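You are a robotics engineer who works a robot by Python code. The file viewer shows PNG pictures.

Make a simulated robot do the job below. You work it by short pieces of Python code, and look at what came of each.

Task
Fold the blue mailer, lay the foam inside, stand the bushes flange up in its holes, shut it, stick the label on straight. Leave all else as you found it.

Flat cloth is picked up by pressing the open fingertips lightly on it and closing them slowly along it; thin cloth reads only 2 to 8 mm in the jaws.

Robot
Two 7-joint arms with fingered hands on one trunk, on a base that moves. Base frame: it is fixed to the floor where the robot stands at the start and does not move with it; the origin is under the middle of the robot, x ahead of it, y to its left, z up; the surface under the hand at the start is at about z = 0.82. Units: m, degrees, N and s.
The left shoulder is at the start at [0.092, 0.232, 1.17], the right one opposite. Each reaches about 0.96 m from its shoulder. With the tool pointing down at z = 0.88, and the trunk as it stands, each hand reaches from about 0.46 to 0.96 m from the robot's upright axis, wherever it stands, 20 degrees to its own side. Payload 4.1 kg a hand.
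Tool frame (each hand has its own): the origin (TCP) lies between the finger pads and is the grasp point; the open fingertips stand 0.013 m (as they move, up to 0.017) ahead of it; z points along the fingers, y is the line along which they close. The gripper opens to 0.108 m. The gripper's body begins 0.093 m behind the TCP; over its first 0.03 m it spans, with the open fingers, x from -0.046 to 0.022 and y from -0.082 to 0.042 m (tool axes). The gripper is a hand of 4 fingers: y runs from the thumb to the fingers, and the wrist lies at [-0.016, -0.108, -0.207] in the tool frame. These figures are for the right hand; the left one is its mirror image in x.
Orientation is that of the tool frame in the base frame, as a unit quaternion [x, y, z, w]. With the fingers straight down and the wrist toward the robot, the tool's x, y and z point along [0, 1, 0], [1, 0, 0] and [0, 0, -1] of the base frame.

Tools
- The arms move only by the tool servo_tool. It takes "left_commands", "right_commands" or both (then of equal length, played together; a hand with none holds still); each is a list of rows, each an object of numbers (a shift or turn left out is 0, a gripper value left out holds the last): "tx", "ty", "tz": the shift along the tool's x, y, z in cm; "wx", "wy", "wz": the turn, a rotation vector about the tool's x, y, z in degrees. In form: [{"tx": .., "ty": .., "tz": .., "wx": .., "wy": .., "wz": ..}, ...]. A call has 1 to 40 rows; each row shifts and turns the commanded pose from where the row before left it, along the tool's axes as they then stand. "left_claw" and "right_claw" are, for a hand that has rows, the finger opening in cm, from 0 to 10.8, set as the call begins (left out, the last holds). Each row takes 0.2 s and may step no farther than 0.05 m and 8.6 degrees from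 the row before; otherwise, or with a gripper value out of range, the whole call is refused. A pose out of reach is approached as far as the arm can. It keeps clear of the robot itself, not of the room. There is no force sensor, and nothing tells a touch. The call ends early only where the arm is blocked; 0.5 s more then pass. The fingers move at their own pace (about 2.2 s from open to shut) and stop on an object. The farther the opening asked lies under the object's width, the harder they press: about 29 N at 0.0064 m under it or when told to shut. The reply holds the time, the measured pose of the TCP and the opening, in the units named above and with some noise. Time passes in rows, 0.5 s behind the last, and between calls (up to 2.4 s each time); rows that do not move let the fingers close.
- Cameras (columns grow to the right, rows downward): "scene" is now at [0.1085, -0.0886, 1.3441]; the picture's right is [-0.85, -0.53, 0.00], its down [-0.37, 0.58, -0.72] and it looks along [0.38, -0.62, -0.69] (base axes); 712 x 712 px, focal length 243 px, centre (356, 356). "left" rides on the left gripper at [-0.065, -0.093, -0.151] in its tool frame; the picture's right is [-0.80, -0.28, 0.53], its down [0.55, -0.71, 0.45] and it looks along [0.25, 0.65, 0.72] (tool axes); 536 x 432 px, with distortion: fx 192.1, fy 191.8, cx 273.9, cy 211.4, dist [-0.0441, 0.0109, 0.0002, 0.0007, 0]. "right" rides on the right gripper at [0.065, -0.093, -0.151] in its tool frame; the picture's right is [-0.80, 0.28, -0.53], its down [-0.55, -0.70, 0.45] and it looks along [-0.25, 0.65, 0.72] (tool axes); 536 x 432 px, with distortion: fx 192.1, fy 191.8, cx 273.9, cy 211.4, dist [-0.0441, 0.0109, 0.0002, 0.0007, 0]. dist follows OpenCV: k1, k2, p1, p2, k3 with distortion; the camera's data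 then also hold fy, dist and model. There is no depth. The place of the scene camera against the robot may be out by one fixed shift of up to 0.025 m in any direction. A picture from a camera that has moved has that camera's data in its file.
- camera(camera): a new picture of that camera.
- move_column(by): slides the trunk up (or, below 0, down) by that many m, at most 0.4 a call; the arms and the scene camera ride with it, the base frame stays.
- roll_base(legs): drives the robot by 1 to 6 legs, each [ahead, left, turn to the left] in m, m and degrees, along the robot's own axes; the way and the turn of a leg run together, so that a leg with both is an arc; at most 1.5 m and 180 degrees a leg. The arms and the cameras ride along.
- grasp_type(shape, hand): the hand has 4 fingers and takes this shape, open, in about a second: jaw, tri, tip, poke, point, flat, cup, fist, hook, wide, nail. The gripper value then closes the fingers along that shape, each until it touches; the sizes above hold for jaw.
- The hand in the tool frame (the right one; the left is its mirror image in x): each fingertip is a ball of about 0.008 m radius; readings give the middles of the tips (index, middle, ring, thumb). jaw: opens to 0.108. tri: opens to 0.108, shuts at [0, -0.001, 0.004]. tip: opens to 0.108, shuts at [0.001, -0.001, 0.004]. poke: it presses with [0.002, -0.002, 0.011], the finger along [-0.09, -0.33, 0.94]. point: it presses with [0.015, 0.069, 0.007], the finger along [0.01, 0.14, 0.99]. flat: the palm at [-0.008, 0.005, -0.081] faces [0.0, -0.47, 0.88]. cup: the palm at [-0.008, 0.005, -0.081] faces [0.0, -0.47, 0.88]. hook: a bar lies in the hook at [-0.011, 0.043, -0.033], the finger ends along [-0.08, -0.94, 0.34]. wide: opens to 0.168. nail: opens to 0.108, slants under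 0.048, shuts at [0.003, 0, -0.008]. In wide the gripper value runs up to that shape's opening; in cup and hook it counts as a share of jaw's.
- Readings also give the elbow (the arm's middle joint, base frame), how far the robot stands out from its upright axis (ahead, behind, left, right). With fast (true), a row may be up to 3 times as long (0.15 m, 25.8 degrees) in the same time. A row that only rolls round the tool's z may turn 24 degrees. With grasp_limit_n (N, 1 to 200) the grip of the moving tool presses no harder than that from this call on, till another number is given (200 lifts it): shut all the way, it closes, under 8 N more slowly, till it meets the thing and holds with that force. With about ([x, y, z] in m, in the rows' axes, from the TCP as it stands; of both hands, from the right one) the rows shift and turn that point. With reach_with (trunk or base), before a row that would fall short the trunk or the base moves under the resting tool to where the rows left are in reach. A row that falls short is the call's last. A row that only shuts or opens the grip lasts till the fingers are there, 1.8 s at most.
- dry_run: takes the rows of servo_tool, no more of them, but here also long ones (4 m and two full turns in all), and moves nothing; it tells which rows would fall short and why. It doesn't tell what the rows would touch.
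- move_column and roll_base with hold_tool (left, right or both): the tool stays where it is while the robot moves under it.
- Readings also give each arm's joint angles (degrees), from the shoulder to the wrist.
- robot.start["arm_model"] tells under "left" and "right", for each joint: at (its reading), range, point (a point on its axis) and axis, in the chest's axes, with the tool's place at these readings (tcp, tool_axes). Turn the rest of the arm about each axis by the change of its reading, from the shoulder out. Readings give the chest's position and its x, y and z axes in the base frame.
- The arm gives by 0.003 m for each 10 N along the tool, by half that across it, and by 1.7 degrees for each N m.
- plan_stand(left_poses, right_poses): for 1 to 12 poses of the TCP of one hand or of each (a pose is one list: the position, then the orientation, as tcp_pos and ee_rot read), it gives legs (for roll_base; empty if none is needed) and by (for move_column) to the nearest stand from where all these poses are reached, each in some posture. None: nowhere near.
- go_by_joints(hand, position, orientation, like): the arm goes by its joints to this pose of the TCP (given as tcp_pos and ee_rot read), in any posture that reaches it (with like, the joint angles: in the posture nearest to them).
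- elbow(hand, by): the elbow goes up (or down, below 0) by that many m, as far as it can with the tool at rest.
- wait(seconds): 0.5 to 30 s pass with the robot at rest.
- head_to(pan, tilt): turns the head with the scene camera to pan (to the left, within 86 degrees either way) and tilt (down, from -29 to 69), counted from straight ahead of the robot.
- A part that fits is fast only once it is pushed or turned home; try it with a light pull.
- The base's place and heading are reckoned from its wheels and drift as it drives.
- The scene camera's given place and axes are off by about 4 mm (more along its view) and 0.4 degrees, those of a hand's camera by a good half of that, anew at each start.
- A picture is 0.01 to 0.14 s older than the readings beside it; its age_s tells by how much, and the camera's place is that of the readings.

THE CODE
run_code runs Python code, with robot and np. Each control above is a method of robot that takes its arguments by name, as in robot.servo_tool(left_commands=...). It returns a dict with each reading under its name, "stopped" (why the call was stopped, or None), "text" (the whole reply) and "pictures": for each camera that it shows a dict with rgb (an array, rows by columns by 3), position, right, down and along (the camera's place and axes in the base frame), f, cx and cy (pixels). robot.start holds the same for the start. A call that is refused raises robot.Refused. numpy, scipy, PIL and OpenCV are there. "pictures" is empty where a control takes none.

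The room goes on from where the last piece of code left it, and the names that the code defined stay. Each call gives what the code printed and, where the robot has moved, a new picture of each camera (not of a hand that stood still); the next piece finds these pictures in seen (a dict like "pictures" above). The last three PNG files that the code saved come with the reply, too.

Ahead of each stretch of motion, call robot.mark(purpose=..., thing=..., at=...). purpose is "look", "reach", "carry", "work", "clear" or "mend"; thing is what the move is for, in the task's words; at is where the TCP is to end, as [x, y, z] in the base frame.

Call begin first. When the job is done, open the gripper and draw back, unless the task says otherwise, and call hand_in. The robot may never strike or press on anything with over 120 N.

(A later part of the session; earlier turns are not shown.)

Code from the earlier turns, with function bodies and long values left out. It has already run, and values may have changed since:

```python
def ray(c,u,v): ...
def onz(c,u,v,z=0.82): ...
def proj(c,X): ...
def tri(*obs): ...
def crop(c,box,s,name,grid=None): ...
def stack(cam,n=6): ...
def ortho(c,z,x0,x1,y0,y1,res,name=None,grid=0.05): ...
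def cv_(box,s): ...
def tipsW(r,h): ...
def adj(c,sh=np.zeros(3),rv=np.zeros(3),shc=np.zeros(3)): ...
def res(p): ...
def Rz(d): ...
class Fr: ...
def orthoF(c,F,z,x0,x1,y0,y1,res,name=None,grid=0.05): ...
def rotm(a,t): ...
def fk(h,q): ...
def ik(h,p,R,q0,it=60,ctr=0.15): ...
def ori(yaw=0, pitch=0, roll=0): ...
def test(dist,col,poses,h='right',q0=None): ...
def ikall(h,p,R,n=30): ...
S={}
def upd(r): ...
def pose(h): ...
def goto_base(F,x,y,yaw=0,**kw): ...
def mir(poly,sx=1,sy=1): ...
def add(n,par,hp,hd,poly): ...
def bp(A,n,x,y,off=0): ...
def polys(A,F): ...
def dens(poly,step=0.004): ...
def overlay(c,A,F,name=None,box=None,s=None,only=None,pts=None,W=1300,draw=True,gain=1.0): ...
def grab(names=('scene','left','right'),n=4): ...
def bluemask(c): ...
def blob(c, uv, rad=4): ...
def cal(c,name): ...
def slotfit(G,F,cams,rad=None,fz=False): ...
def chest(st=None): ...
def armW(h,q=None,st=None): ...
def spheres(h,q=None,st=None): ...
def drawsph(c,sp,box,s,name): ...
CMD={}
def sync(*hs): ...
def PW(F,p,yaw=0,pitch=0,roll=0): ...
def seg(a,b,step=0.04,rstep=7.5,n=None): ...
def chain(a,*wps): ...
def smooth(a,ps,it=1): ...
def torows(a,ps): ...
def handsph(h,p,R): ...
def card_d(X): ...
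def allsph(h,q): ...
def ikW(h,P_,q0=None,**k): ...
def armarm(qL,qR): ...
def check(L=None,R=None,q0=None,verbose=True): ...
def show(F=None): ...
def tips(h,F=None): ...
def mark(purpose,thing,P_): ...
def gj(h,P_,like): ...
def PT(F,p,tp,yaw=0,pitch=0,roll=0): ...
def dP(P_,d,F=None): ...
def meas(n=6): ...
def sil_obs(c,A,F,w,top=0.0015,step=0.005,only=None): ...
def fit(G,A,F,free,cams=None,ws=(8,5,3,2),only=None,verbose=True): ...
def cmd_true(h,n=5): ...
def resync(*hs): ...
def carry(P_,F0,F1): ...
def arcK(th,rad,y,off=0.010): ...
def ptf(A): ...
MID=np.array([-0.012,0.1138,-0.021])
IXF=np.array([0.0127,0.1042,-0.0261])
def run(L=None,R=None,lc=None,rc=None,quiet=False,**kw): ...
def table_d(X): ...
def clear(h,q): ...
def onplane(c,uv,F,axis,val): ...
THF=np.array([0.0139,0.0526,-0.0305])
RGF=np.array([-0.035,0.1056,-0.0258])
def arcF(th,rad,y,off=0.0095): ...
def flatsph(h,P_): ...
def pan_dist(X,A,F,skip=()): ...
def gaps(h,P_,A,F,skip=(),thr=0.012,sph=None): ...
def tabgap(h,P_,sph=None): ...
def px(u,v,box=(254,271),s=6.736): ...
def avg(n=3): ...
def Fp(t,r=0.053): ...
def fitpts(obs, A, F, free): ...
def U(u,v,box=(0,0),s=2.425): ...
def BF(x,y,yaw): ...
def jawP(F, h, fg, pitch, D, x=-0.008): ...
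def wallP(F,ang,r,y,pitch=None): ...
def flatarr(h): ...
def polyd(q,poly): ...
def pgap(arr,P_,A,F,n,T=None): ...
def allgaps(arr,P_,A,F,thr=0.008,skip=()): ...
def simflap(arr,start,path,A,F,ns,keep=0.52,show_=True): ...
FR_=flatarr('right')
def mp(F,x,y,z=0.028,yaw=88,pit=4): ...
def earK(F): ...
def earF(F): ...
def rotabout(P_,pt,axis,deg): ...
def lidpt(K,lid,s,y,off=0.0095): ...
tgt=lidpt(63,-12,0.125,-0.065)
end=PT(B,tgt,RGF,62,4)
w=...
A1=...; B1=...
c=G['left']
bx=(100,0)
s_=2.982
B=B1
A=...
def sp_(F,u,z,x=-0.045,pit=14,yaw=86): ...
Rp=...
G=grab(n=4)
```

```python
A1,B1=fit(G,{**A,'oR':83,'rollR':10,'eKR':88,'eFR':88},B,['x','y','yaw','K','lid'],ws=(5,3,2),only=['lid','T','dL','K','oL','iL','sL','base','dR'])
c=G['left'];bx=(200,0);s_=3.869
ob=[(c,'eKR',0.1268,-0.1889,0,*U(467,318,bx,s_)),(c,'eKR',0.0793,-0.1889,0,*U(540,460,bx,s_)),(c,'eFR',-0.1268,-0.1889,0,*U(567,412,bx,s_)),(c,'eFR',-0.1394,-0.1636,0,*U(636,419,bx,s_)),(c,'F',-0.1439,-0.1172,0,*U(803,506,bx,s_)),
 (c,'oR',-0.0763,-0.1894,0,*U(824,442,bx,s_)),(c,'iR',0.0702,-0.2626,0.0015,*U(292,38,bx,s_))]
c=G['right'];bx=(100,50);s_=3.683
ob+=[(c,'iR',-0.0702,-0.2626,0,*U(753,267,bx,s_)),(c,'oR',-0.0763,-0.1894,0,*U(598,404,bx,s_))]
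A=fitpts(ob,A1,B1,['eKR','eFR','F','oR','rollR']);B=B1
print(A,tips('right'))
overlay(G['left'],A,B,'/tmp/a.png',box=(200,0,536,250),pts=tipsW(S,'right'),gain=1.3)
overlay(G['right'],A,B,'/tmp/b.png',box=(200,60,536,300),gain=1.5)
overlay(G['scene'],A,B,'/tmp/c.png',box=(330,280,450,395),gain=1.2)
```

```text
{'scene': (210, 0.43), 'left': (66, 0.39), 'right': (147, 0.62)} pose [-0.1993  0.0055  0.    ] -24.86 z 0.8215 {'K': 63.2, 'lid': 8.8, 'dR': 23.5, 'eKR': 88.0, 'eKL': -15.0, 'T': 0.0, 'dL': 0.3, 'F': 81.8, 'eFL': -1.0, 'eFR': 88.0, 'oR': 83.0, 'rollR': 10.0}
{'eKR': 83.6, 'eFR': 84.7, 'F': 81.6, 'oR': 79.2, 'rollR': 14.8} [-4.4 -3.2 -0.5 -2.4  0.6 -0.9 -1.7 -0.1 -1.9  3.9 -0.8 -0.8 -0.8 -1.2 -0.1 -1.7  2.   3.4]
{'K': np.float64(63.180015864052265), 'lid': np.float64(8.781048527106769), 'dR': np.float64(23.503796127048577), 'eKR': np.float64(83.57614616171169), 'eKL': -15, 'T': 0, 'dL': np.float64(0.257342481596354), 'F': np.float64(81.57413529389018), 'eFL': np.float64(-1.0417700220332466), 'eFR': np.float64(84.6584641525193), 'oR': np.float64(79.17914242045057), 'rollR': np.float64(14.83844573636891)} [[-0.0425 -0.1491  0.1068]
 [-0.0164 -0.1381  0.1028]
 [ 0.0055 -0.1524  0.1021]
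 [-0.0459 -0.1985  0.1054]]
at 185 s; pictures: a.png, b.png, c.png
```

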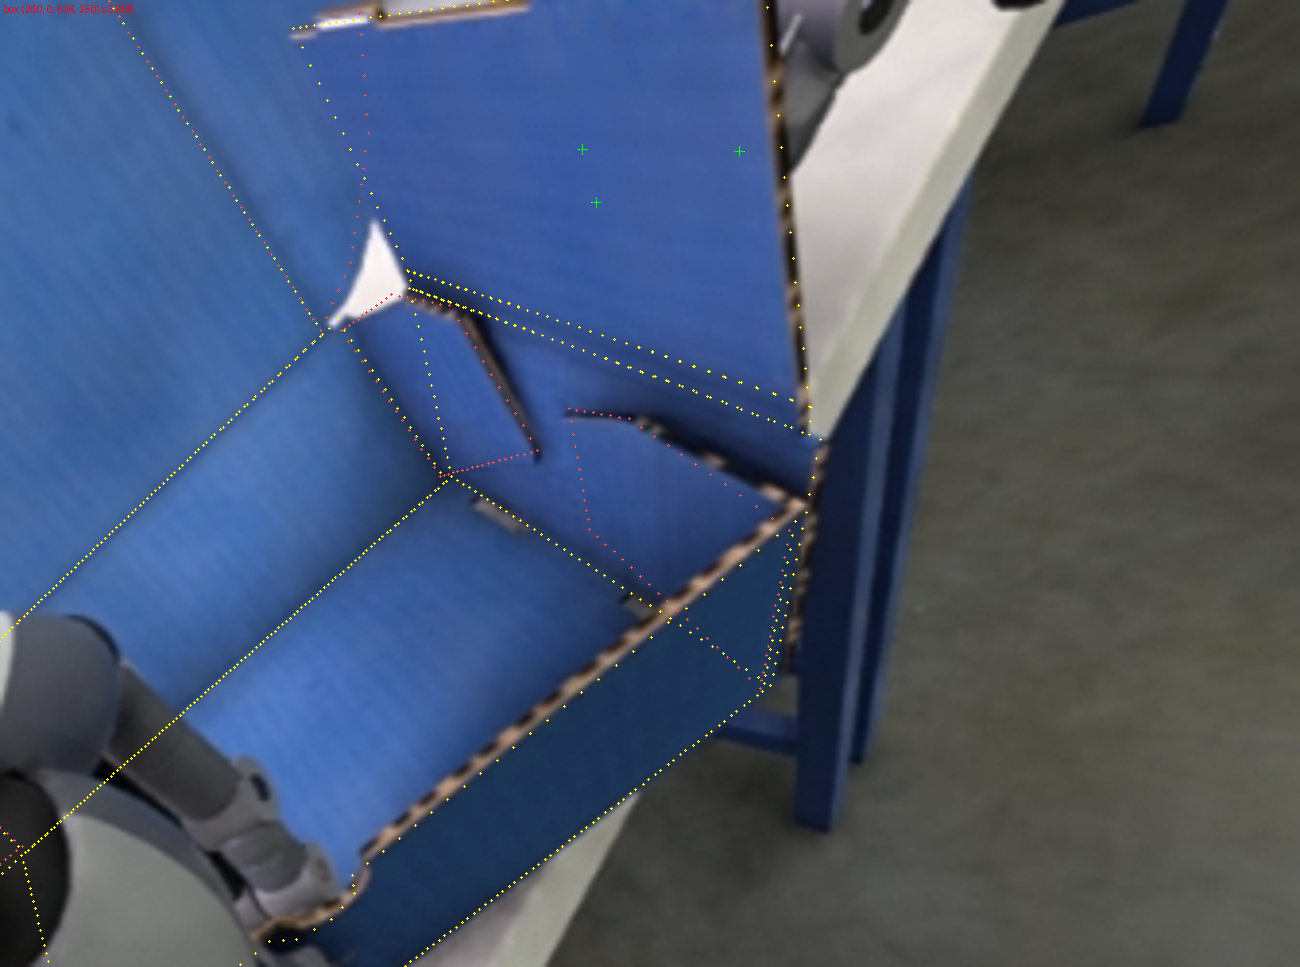

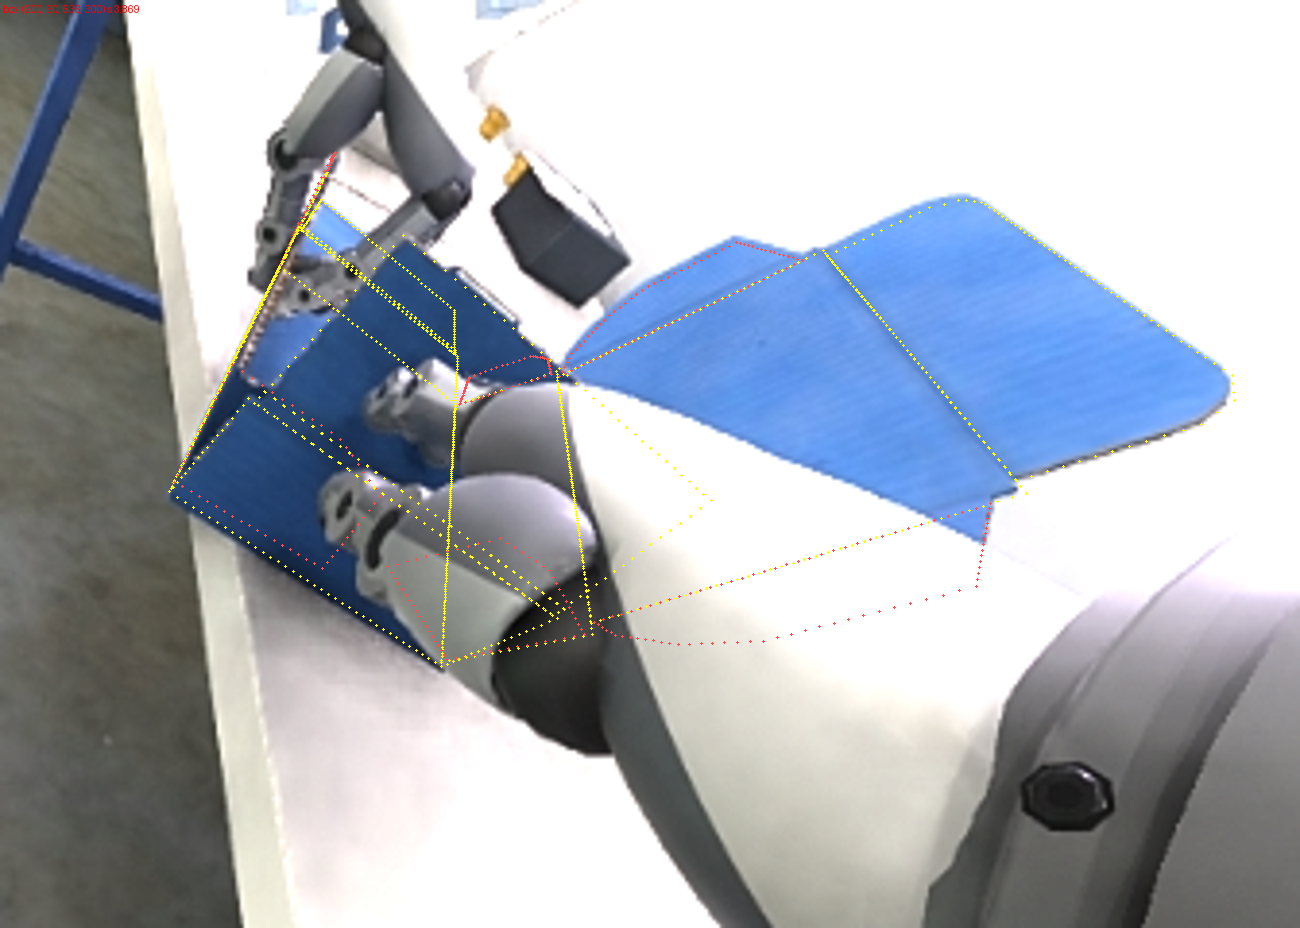

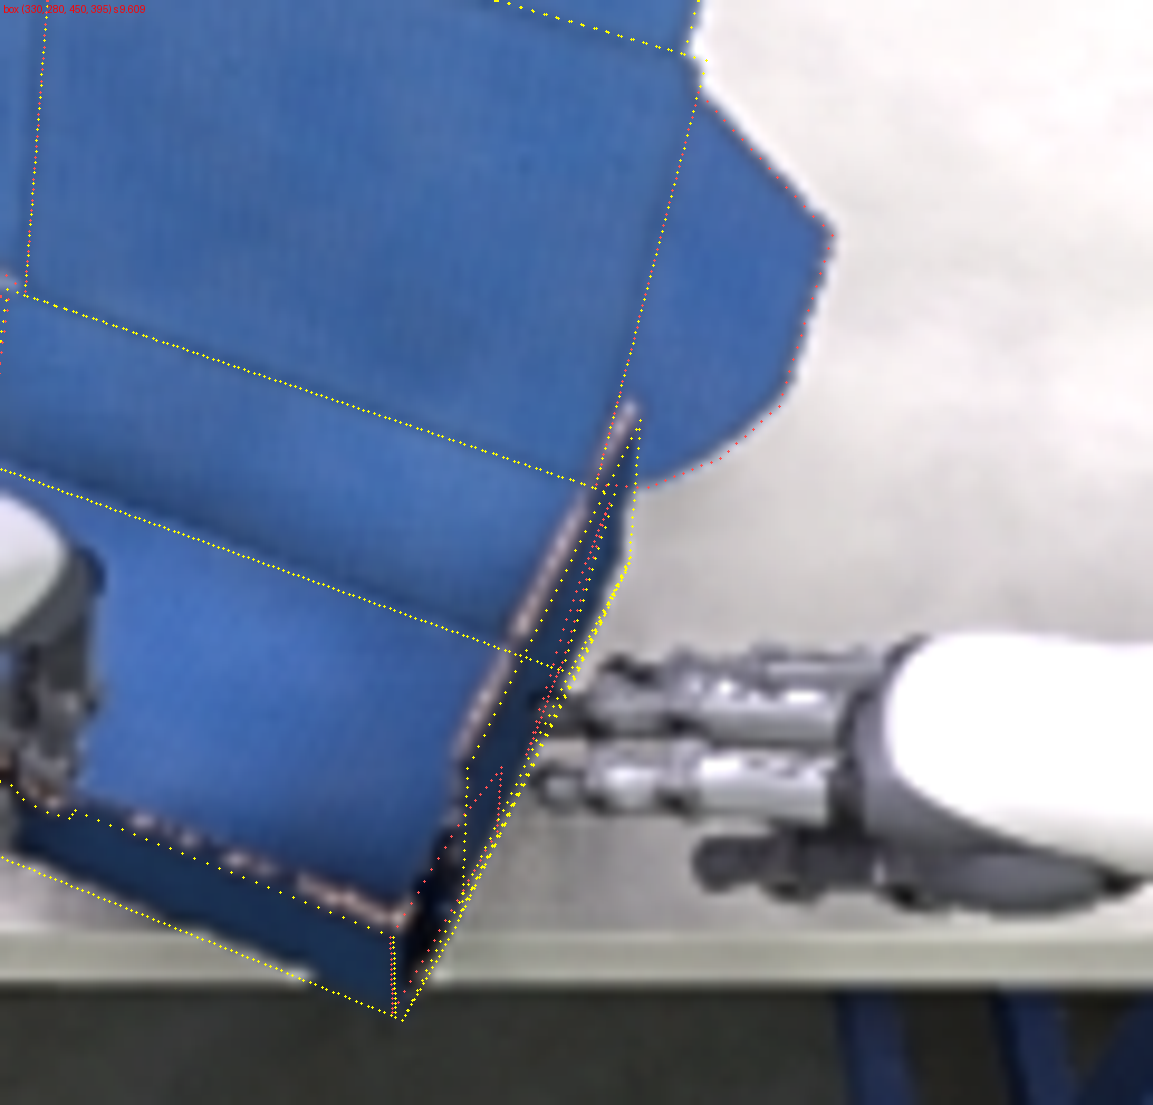

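```python
Rp=[sp_(B,0.008,0.116,-0.014,5),sp_(B,-0.010,0.122,-0.010,4),sp_(B,-0.029,0.117,-0.008,3),sp_(B,-0.046,0.100,-0.008,2)]
check(R=Rp)
mark('work','blue mailer side wall',Rp[-1])
r=run(R=Rp)
G=grab(n=4)
A1,B1=fit(G,{**A,'oR':88,'rollR':70,'eKR':90,'eFR':90},B,['x','y','yaw','K','lid'],ws=(10,8,5,3,2),only=['lid','T','dL','K','oL','iL','sL','base','dR'])
print(tips('right',B1))
overlay(G['left'],A1,B1,'/tmp/a.png',box=(200,0,536,250),pts=tipsW(S,'right'),gain=1.3)
overlay(G['right'],A1,B1,'/tmp/b.png',box=(150,60,486,300),gain=1.5)
overlay(G['scene'],A1,B1,'/tmp/c.png',box=(330,280,450,395),gain=1.2)
```

```text
right n 4 err 0.000 margin 18 card 0.437 wall 0.607 table 0.125 q [  74.   63. -117.  122.    4.  -19.   72.]
arm-arm 0.108 at 3
left jaw gap 0.0 tcp [-0.0773  0.0201  0.0383] err mm [ 1.3 -0.   2.8] rot [-0.5  0.   0. ] q [35, 41, -66, 119, 23, -67, 50] card 0.249
right flat gap 0.0002 tcp [-0.0285 -0.1837  0.0738] err mm [-0.6  1.8 -1.2] rot [-0.4 -0.3 -0.2] q [74, 63, -118, 122, 1, -19, 75] card 0.436
{'scene': (208, 0.37), 'left': (68, 0.51), 'right': (151, 0.68)} pose [-0.1978  0.0046  0.    ] -24.44 z 0.8215 {'K': 63.6, 'lid': 13.6, 'dR': 23.5, 'eKR': 90.0, 'eKL': -15.0, 'T': 0.0, 'dL': 0.3, 'F': 81.6, 'eFL': -1.0, 'eFR': 90.0, 'oR': 88.0, 'rollR': 70.0}
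[[-0.0371 -0.0801  0.1053]
 [-0.0124 -0.0699  0.1008]
 [ 0.0108 -0.0841  0.1005]
 [-0.041  -0.1295  0.106 ]]
at 187 s; pictures: scene, right, a.png, b.png, c.png
```

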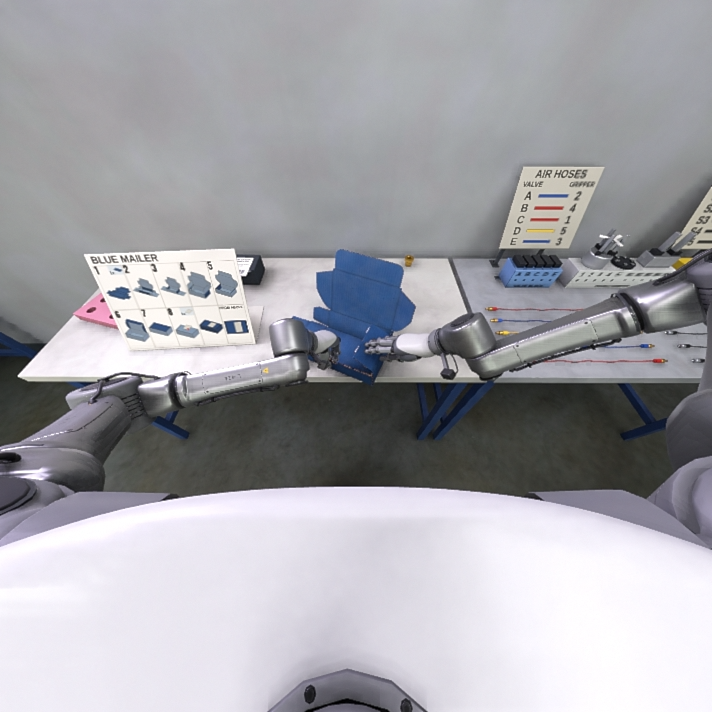

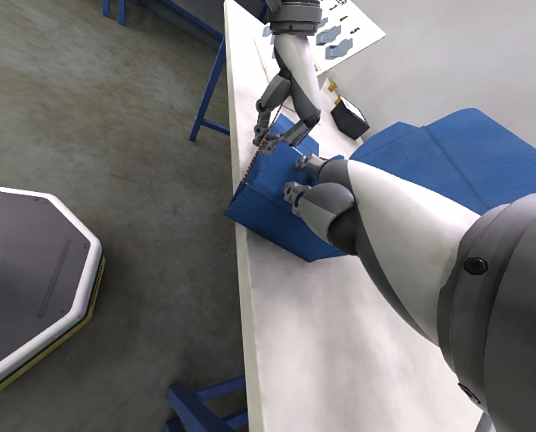

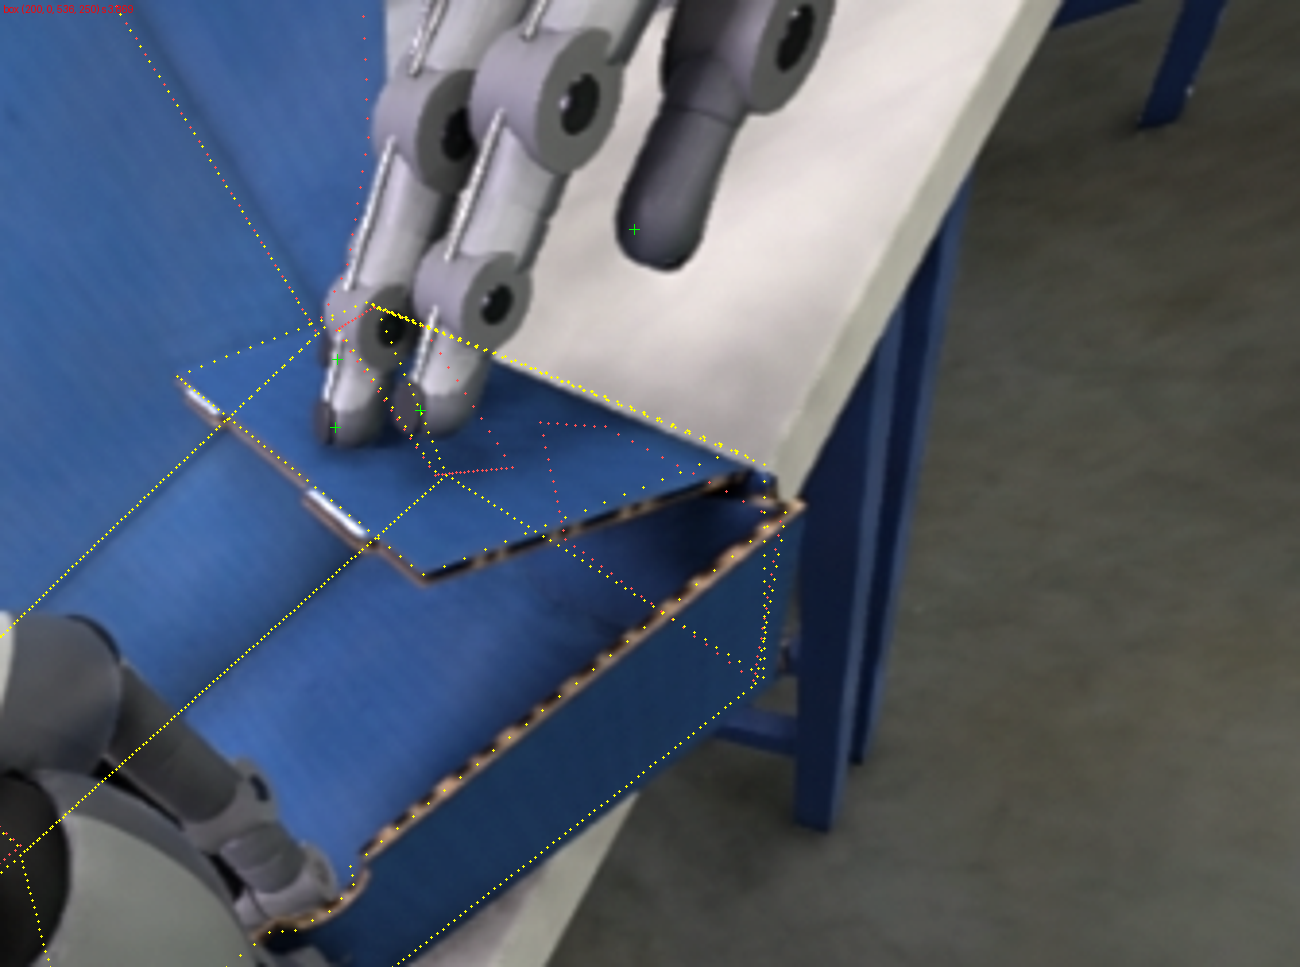

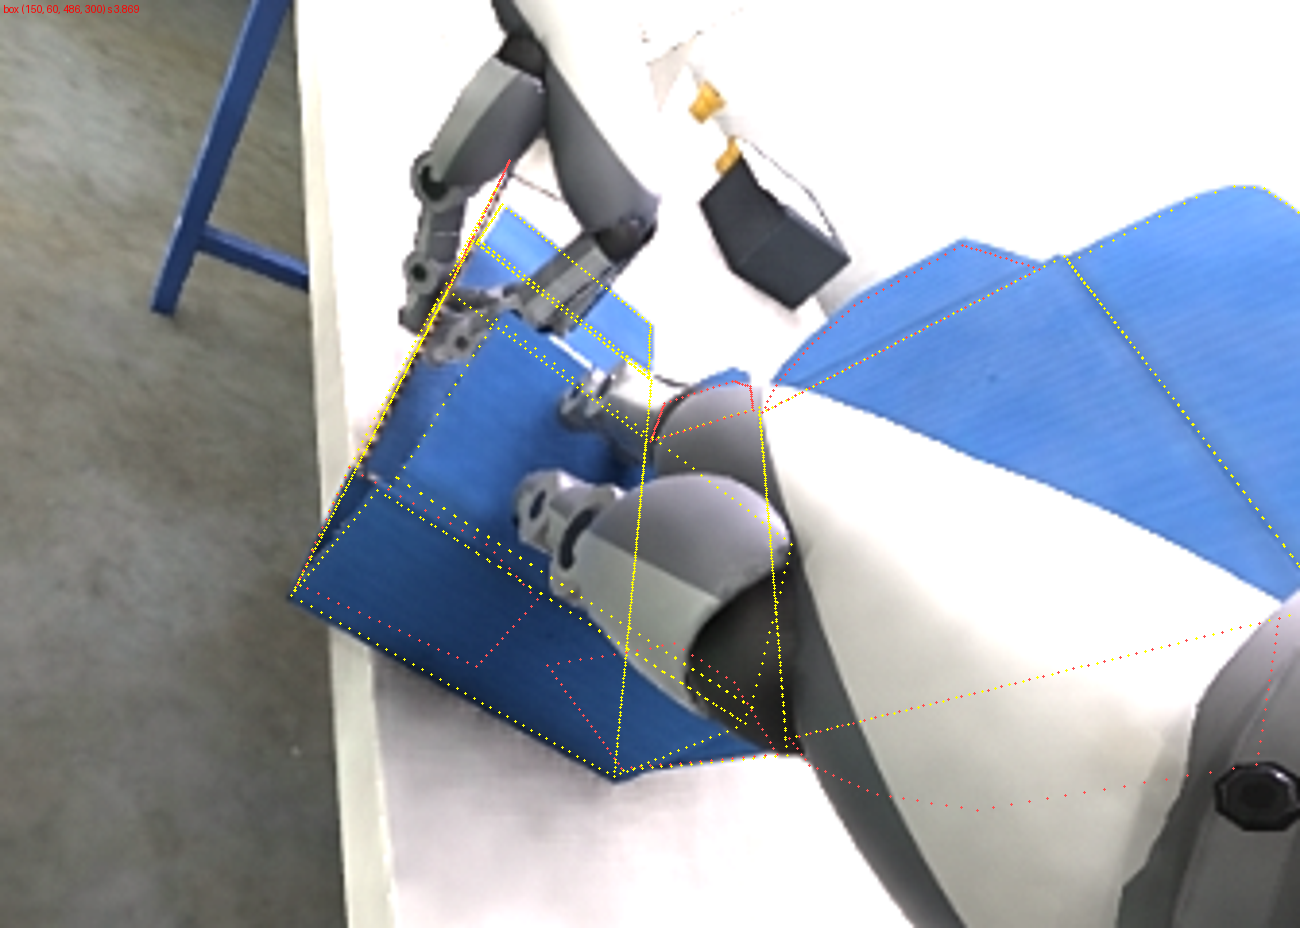

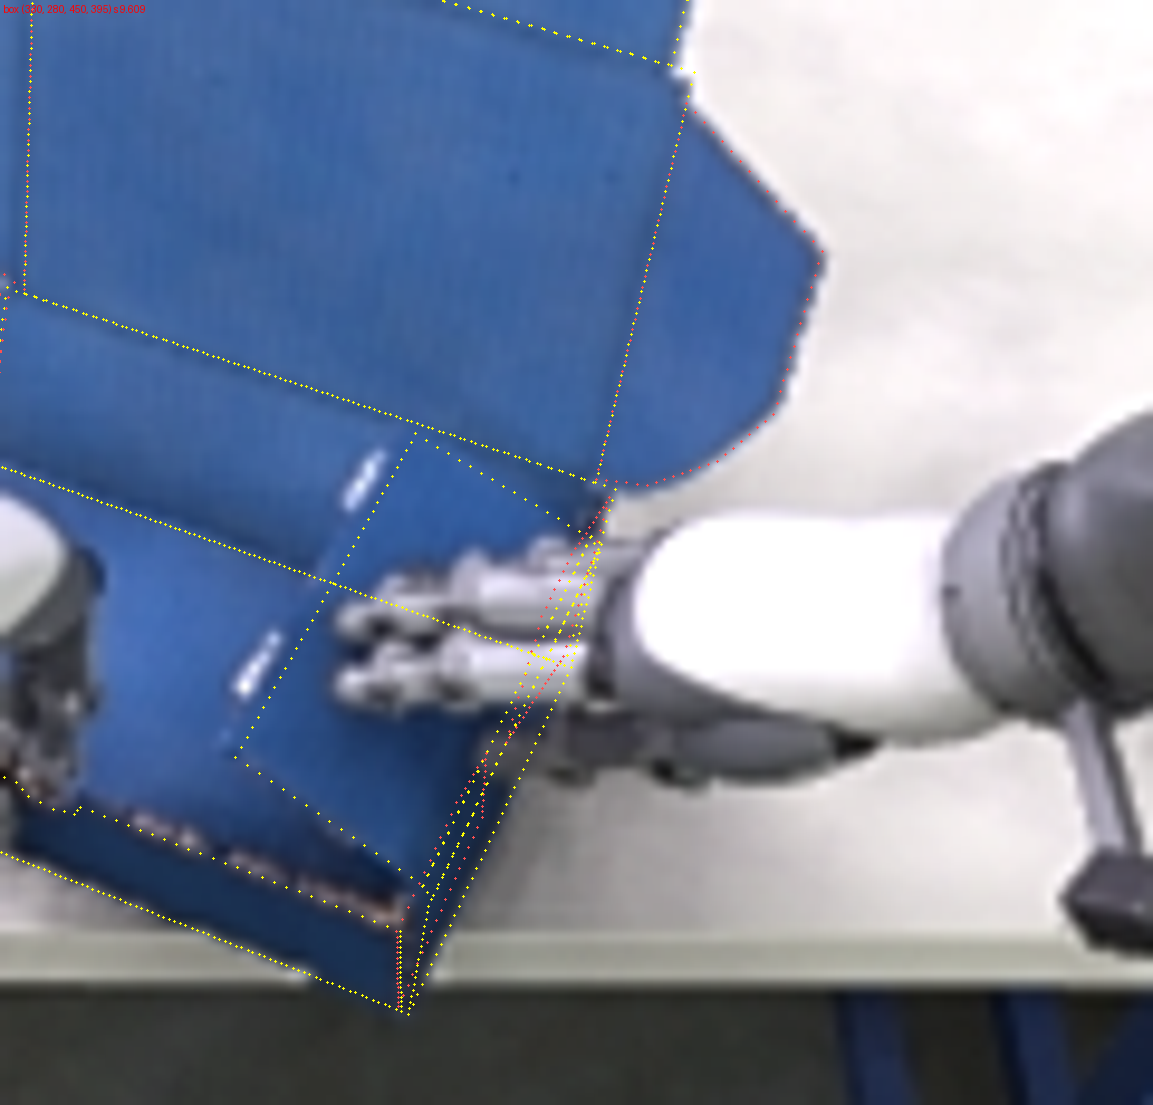

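```python
A,B={**A1,'K':71,'lid':6},B1
def forkP(F,pit,zt,ut=0.0112,x=-0.008,yaw=88):
    p=mp(F,x,0,0,yaw,pit);th=F.l(p[0]+p[1]@THF);return dP(p,[0,-0.1197-ut-th[1],zt-th[2]],F)
path=[sp_(B,-0.050,0.085,-0.008,6,87),forkP(B,3,0.075,0.0135),forkP(B,-4,0.070,0.012),forkP(B,-11,0.067),forkP(B,-19,0.066),forkP(B,-27,0.065),forkP(B,-35,0.065),forkP(B,-43,0.066),forkP(B,-50,0.067),forkP(B,-56,0.068)]
q_=None
for p in path:
    ro=70
    while pgap(FR_[:63],p,{**A,'oR':90,'rollR':ro},B,'iR')[0]<0 and ro<185: ro+=1
    q_,e,mg,_=ikW('right',p,q_,it=20,ctr=0.05)
    m=B.l(p[0]+p[1]@MID)
    print(round(-m[1]-0.1197,3),round(m[2],3),'roll',ro,allgaps(FR_,p,{**A,'K':90,'oR':90,'rollR':ro},B,thr=0.004,skip=('iR',)),q_.round(),round(e,3),round(mg),'aa',round(armarm(np.array(S['left_joint angles']),q_),3))
print(robot.dry_run(right_commands=torows(CMD['right'],path))['text'][:600])
```

```text
-0.05 0.085 roll 90 {} [  66.   63. -111.  117.   -3.  -15.   73.] 0.0 27 aa 0.107
-0.047 0.069 roll 111 {'oR': (3.5, 63), 'sR': (3.5, 63)} [  69.   61. -115.  116.    1.  -15.   71.] 0.0 28 aa 0.106
-0.047 0.056 roll 147 {'oR': (1.5, 63), 'sR': (0.0, 51)} [  78.   58. -123.  118.   12.  -18.   68.] 0.0 24 aa 0.098
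-0.046 0.046 roll 185 {'eFR': (1.7, 10), 'oR': (0.7, 63), 'sR': (-2.0, 51)} [  86.   53. -129.  120.   24.  -21.   64.] 0.0 18 aa 0.091
-0.043 0.037 roll 185 {'eFR': (-0.0, 10), 'oR': (0.2, 53), 'sR': (-4.2, 52)} [  93.   48. -133.  120.   39.  -23.   58.] 0.0 14 aa 0.083
-0.038 0.029 roll 185 {'eFR': (-1.4, 11), 'eKR': (3.6, 51), 'oR': (-0.8, 54), 'sR': (-5.8, 53)} [  99.   42. -135.  120.   57.  -26.   49.] 0.0 12 aa 0.075
-0.033 0.022 roll 185 {'eFR': (-1.7, 11), 'eKR': (1.6, 51), 'oR': (-0.8, 54), 'sR': (-6.2, 54)} [ 102.   37. -133.  118.   75.  -32.   38.] 0.0 14 aa 0.068
-0.026 0.017 roll 185 {'eFR': (-1.7, 12), 'eKR': (0.1, 51), 'oR': (-0.3, 55), 'sR': (-6.1, 54)} [ 101.   34. -128.  114.   89.  -42.   30.] 0.0 19 aa 0.062
-0.02 0.014 roll 185 {'base': (3.0, 21), 'eFR': (-1.7, 12), 'eKR': (-1.2, 51), 'oR': (0.0, 55), 'sR': (-5.6, 55)} [  99.   32. -122.  110.   95.  -54.   25.] 0.0 25 aa 0.056
-0.014 0.012 roll 185 {'base': (1.0, 21), 'eFR': (-1.7, 12), 'eKR': (-2.3, 51), 'oR': (0.4, 55), 'sR': (-5.6, 55)} [  96.   30. -117.  106.   99.  -63.   22.] 0.0 30 aa 0.052
every row is in reach
right fingertips at the last pose, as now bent (base frame): [[0.155, -0.608, 0.844], [0.175, -0.623, 0.833], [0.188, -0.644, 0.843], [0.137, -0.627, 0.887]]
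at 187 s; pictures: scene
```

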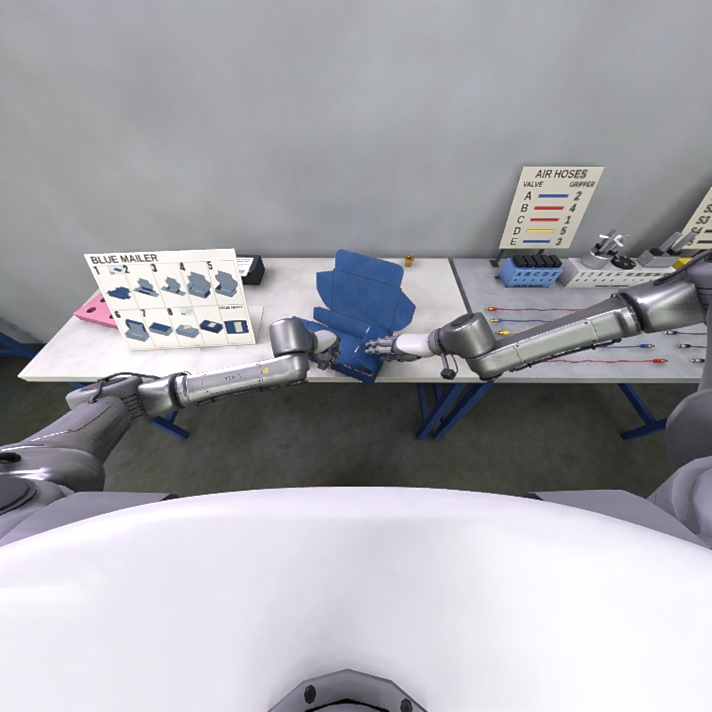

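```python
def ontool(c,uv,h,xv):
    p,R_=pose(h);o=R_.T@(c['position']-p);d=R_.T@ray(c,*uv);return o+d*(xv-o[0])/d[0]
c=G['left'];bx=(200,0);s_=3.869
for nm,uv,xv in(('ix tip',(432,398),0.0127),('ix DIP',(497,303),0.020),('ix PIP',(580,103),0.020),('mid tip',(352,410),-0.012),('mid DIP',(393,330),-0.005),('mid PIP',(458,135),-0.004),('th tip',(662,225),0.014),('th IP',(795,35),0.021)):
    print(nm,ontool(c,U(*uv,bx,s_),'right',xv).round(4))
print(np.array(S['right_fingertips']))
p,R_=pose('right')
overlay(c,A,B,'/tmp/a.png',box=(240,0,460,160),pts=p+FR_[:80:2,:3]@R_.T,gain=1.3,draw=False)
overlay(G['scene'],A,B,'/tmp/b.png',box=(355,320,455,375),pts=p+FR_[:80:2,:3]@R_.T,gain=1.1,draw=False)
```

```text
ix tip [ 0.0127  0.1006 -0.0276]
ix DIP [ 0.02    0.0863 -0.0393]
ix PIP [ 0.02    0.0652 -0.0575]
mid tip [-0.012   0.1102 -0.0222]
mid DIP [-0.005   0.0972 -0.0346]
mid PIP [-0.004   0.0739 -0.0563]
th tip [ 0.014   0.0493 -0.0278]
th IP [ 0.021   0.0285 -0.0448]
[[ 0.013   0.1037 -0.0272]
 [-0.0109  0.1155 -0.022 ]
 [-0.0351  0.1031 -0.0222]
 [ 0.0132  0.0543 -0.03  ]]
at 187 s; pictures: a.png, b.png
```

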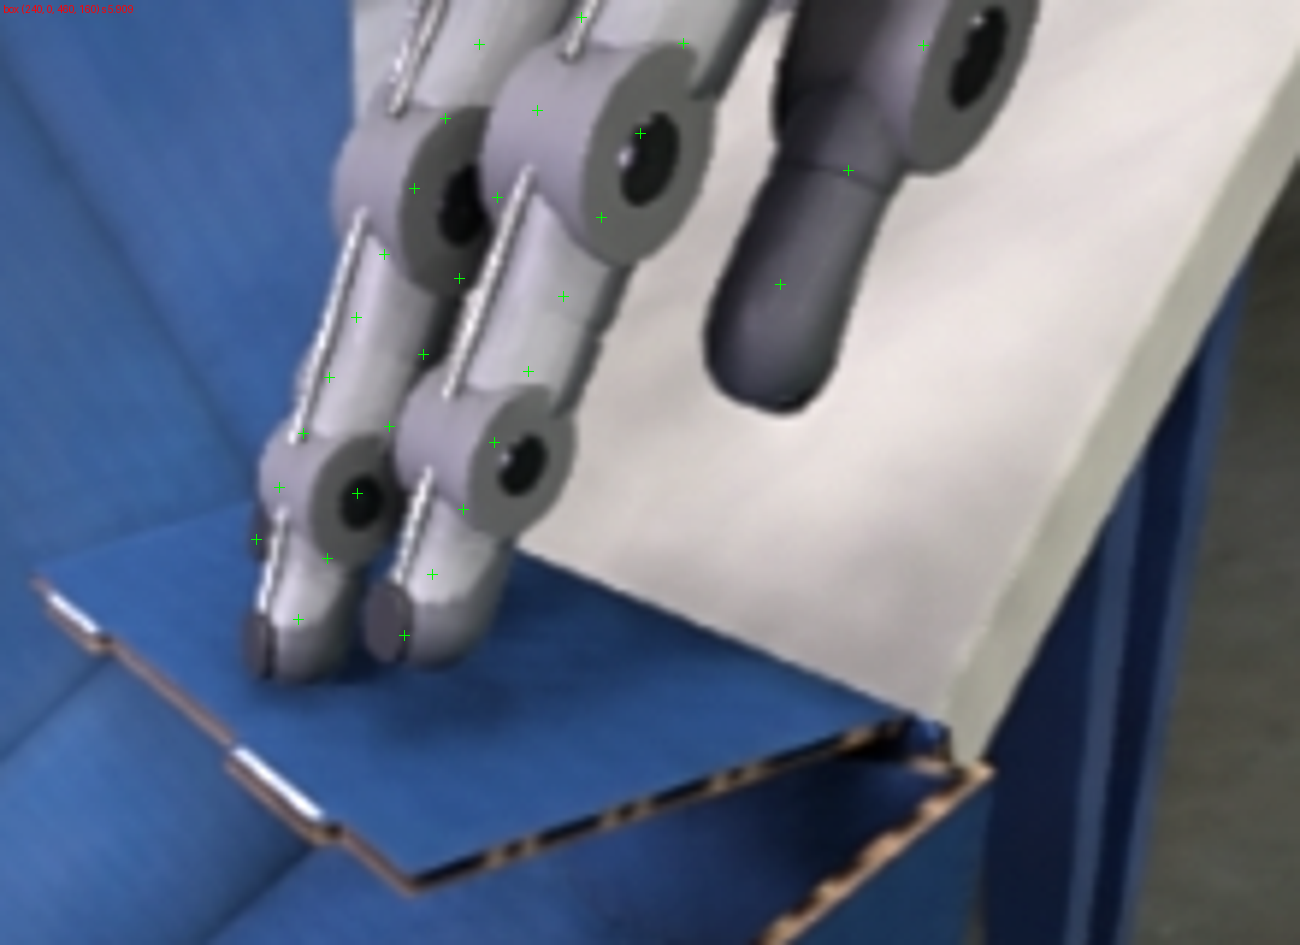

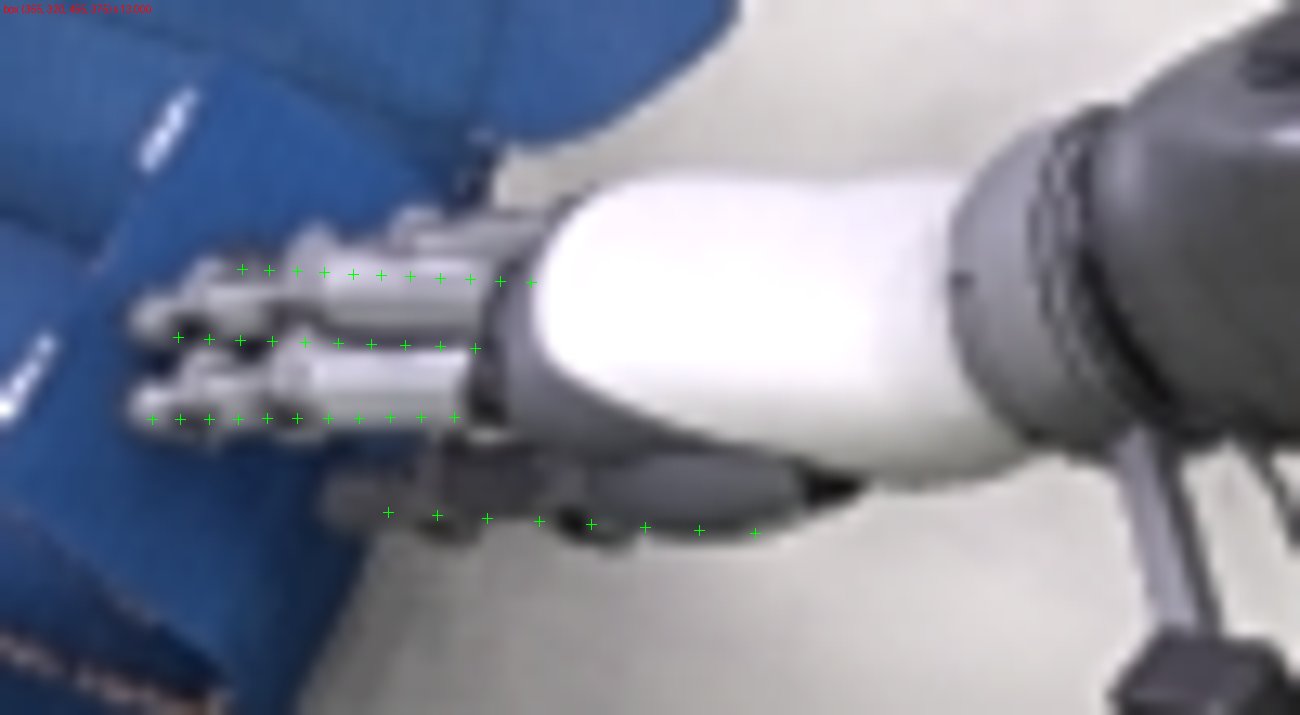

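```python
def flatarr(h):
    sx=1 if h=='right' else -1;o=[]
    for t,k in((IXF,(0.008,0.034,-0.086)),(MID,(-0.012,0.038,-0.088)),(RGF,(-0.032,0.036,-0.084))):
        k=np.array(k)
        for u in np.linspace(0,1,21): o.append([*(t+(k-t)*u),0.008+0.0015*u])
    for u in np.linspace(0,1,17): o.append([*(THF+(np.array([0.006,-0.025,-0.09])-THF)*u),0.0085+0.011*max(0,u-0.3)/0.7])
    for x in(-0.03,-0.012,0.003):
        for u in np.linspace(0,1,6): o.append([x,0.022-0.06*u,-0.092-0.04*u,0.016+0.006*u])
    o=np.array(o);o[:,0]*=sx;return o
FR_=flatarr('right');FL_=flatarr('left')
path=[sp_(B,-0.050,0.085,-0.008,6,87),forkP(B,3,0.075,0.0135),forkP(B,-4,0.070,0.012),forkP(B,-11,0.067,0.0115),forkP(B,-19,0.066,0.0115),forkP(B,-27,0.065,0.012),forkP(B,-35,0.065,0.013),forkP(B,-43,0.066,0.014),forkP(B,-50,0.067,0.015)]
for p in path:
    ro=70
    while pgap(FR_[:63],p,{**A,'oR':90,'rollR':ro},B,'iR')[0]<0 and ro<185: ro+=1
    m=B.l(p[0]+p[1]@MID)
    print(round(-m[1]-0.1197,3),round(m[2],3),'roll',ro,pgap(FR_[:63],p,{**A,'oR':90,'rollR':ro},B,'iR')[1],allgaps(FR_,p,{**A,'K':90,'oR':90,'rollR':ro},B,thr=0.006,skip=('iR',)))
Rp=path[:5]
check(R=Rp)
mark('work','blue mailer side wall',Rp[-1])
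r=run(R=Rp)
G=grab(n=4)
A1,B1=fit(G,{**A,'oR':88,'rollR':138,'K':85,'lid':7},B,['x','y','yaw','K','lid'],ws=(10,8,5,3,2),only=['lid','T','dL','K','oL','iL','sL','base','dR'])
print(tips('right',B1))
overlay(G['left'],A1,B1,'/tmp/a.png',box=(200,0,536,250),pts=tipsW(S,'right'),gain=1.3)
overlay(G['right'],A1,B1,'/tmp/b.png',box=(150,100,486,340),gain=1.5)
overlay(G['scene'],A1,B1,'/tmp/c.png',box=(330,280,450,395),gain=1.2)
```

```text
-0.05 0.085 roll 90 21 {}
-0.047 0.069 roll 111 21 {'oR': (4.0, 63), 'sR': (4.0, 63)}
-0.047 0.056 roll 126 42 {'eFR': (5.6, 63), 'oR': (2.0, 63), 'sR': (2.1, 63)}
-0.046 0.046 roll 138 42 {'eFR': (5.1, 63), 'oR': (1.5, 63), 'sR': (1.7, 50)}
-0.042 0.037 roll 148 42 {'eFR': (5.0, 63), 'oR': (1.5, 63), 'sR': (0.4, 51)}
-0.037 0.029 roll 185 51 {'eFR': (4.1, 9), 'oR': (2.0, 63), 'sR': (-0.3, 51)}
-0.031 0.022 roll 185 52 {'eFR': (2.9, 9), 'eKR': (4.7, 49), 'oR': (3.0, 63), 'sR': (-1.3, 52)}
-0.023 0.017 roll 185 52 {'eFR': (2.2, 9), 'eKR': (2.4, 49), 'oR': (4.0, 63), 'sR': (-2.0, 52)}
-0.016 0.014 roll 185 52 {'base': (3.0, 21), 'eFR': (1.3, 9), 'eKR': (0.1, 49), 'oR': (3.5, 52), 'sR': (-2.3, 53)}
right n 5 err 0.000 margin 8 card 0.408 wall 0.591 table 0.086 q [  97.   45. -139.  119.   32.  -19.   67.]
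arm-arm 0.083 at 4
left jaw gap 0.0 tcp [-0.0792  0.0209  0.0383] err mm [ 1.  -0.   2.8] rot [-0.6 -0.1 -0.1] q [35, 41, -66, 118, 23, -67, 50] card 0.250
right flat gap 0.0002 tcp [-0.022  -0.1858  0.0672] err mm [ 2.   5.5 12.9] rot [-6.  -1.5 -0.4] q [95, 49, -138, 119, 18, -18, 74] card 0.414
{'scene': (182, 0.36), 'left': (42, 1.12), 'right': (84, 0.35)} pose [-0.1982  0.0033  0.    ] -24.8 z 0.8215 {'K': 84.9, 'lid': 7.5, 'dR': 23.5, 'eKR': 90.0, 'eKL': -15.0, 'T': 0.0, 'dL': 0.3, 'F': 81.6, 'eFL': -1.0, 'eFR': 90.0, 'oR': 88.0, 'rollR': 138.0}
[[-0.0343 -0.0733  0.0734]
 [-0.0086 -0.0592  0.0703]
 [ 0.0145 -0.0734  0.0729]
 [-0.0338 -0.1248  0.0839]]
at 188 s; pictures: scene, right, a.png, b.png, c.png
```

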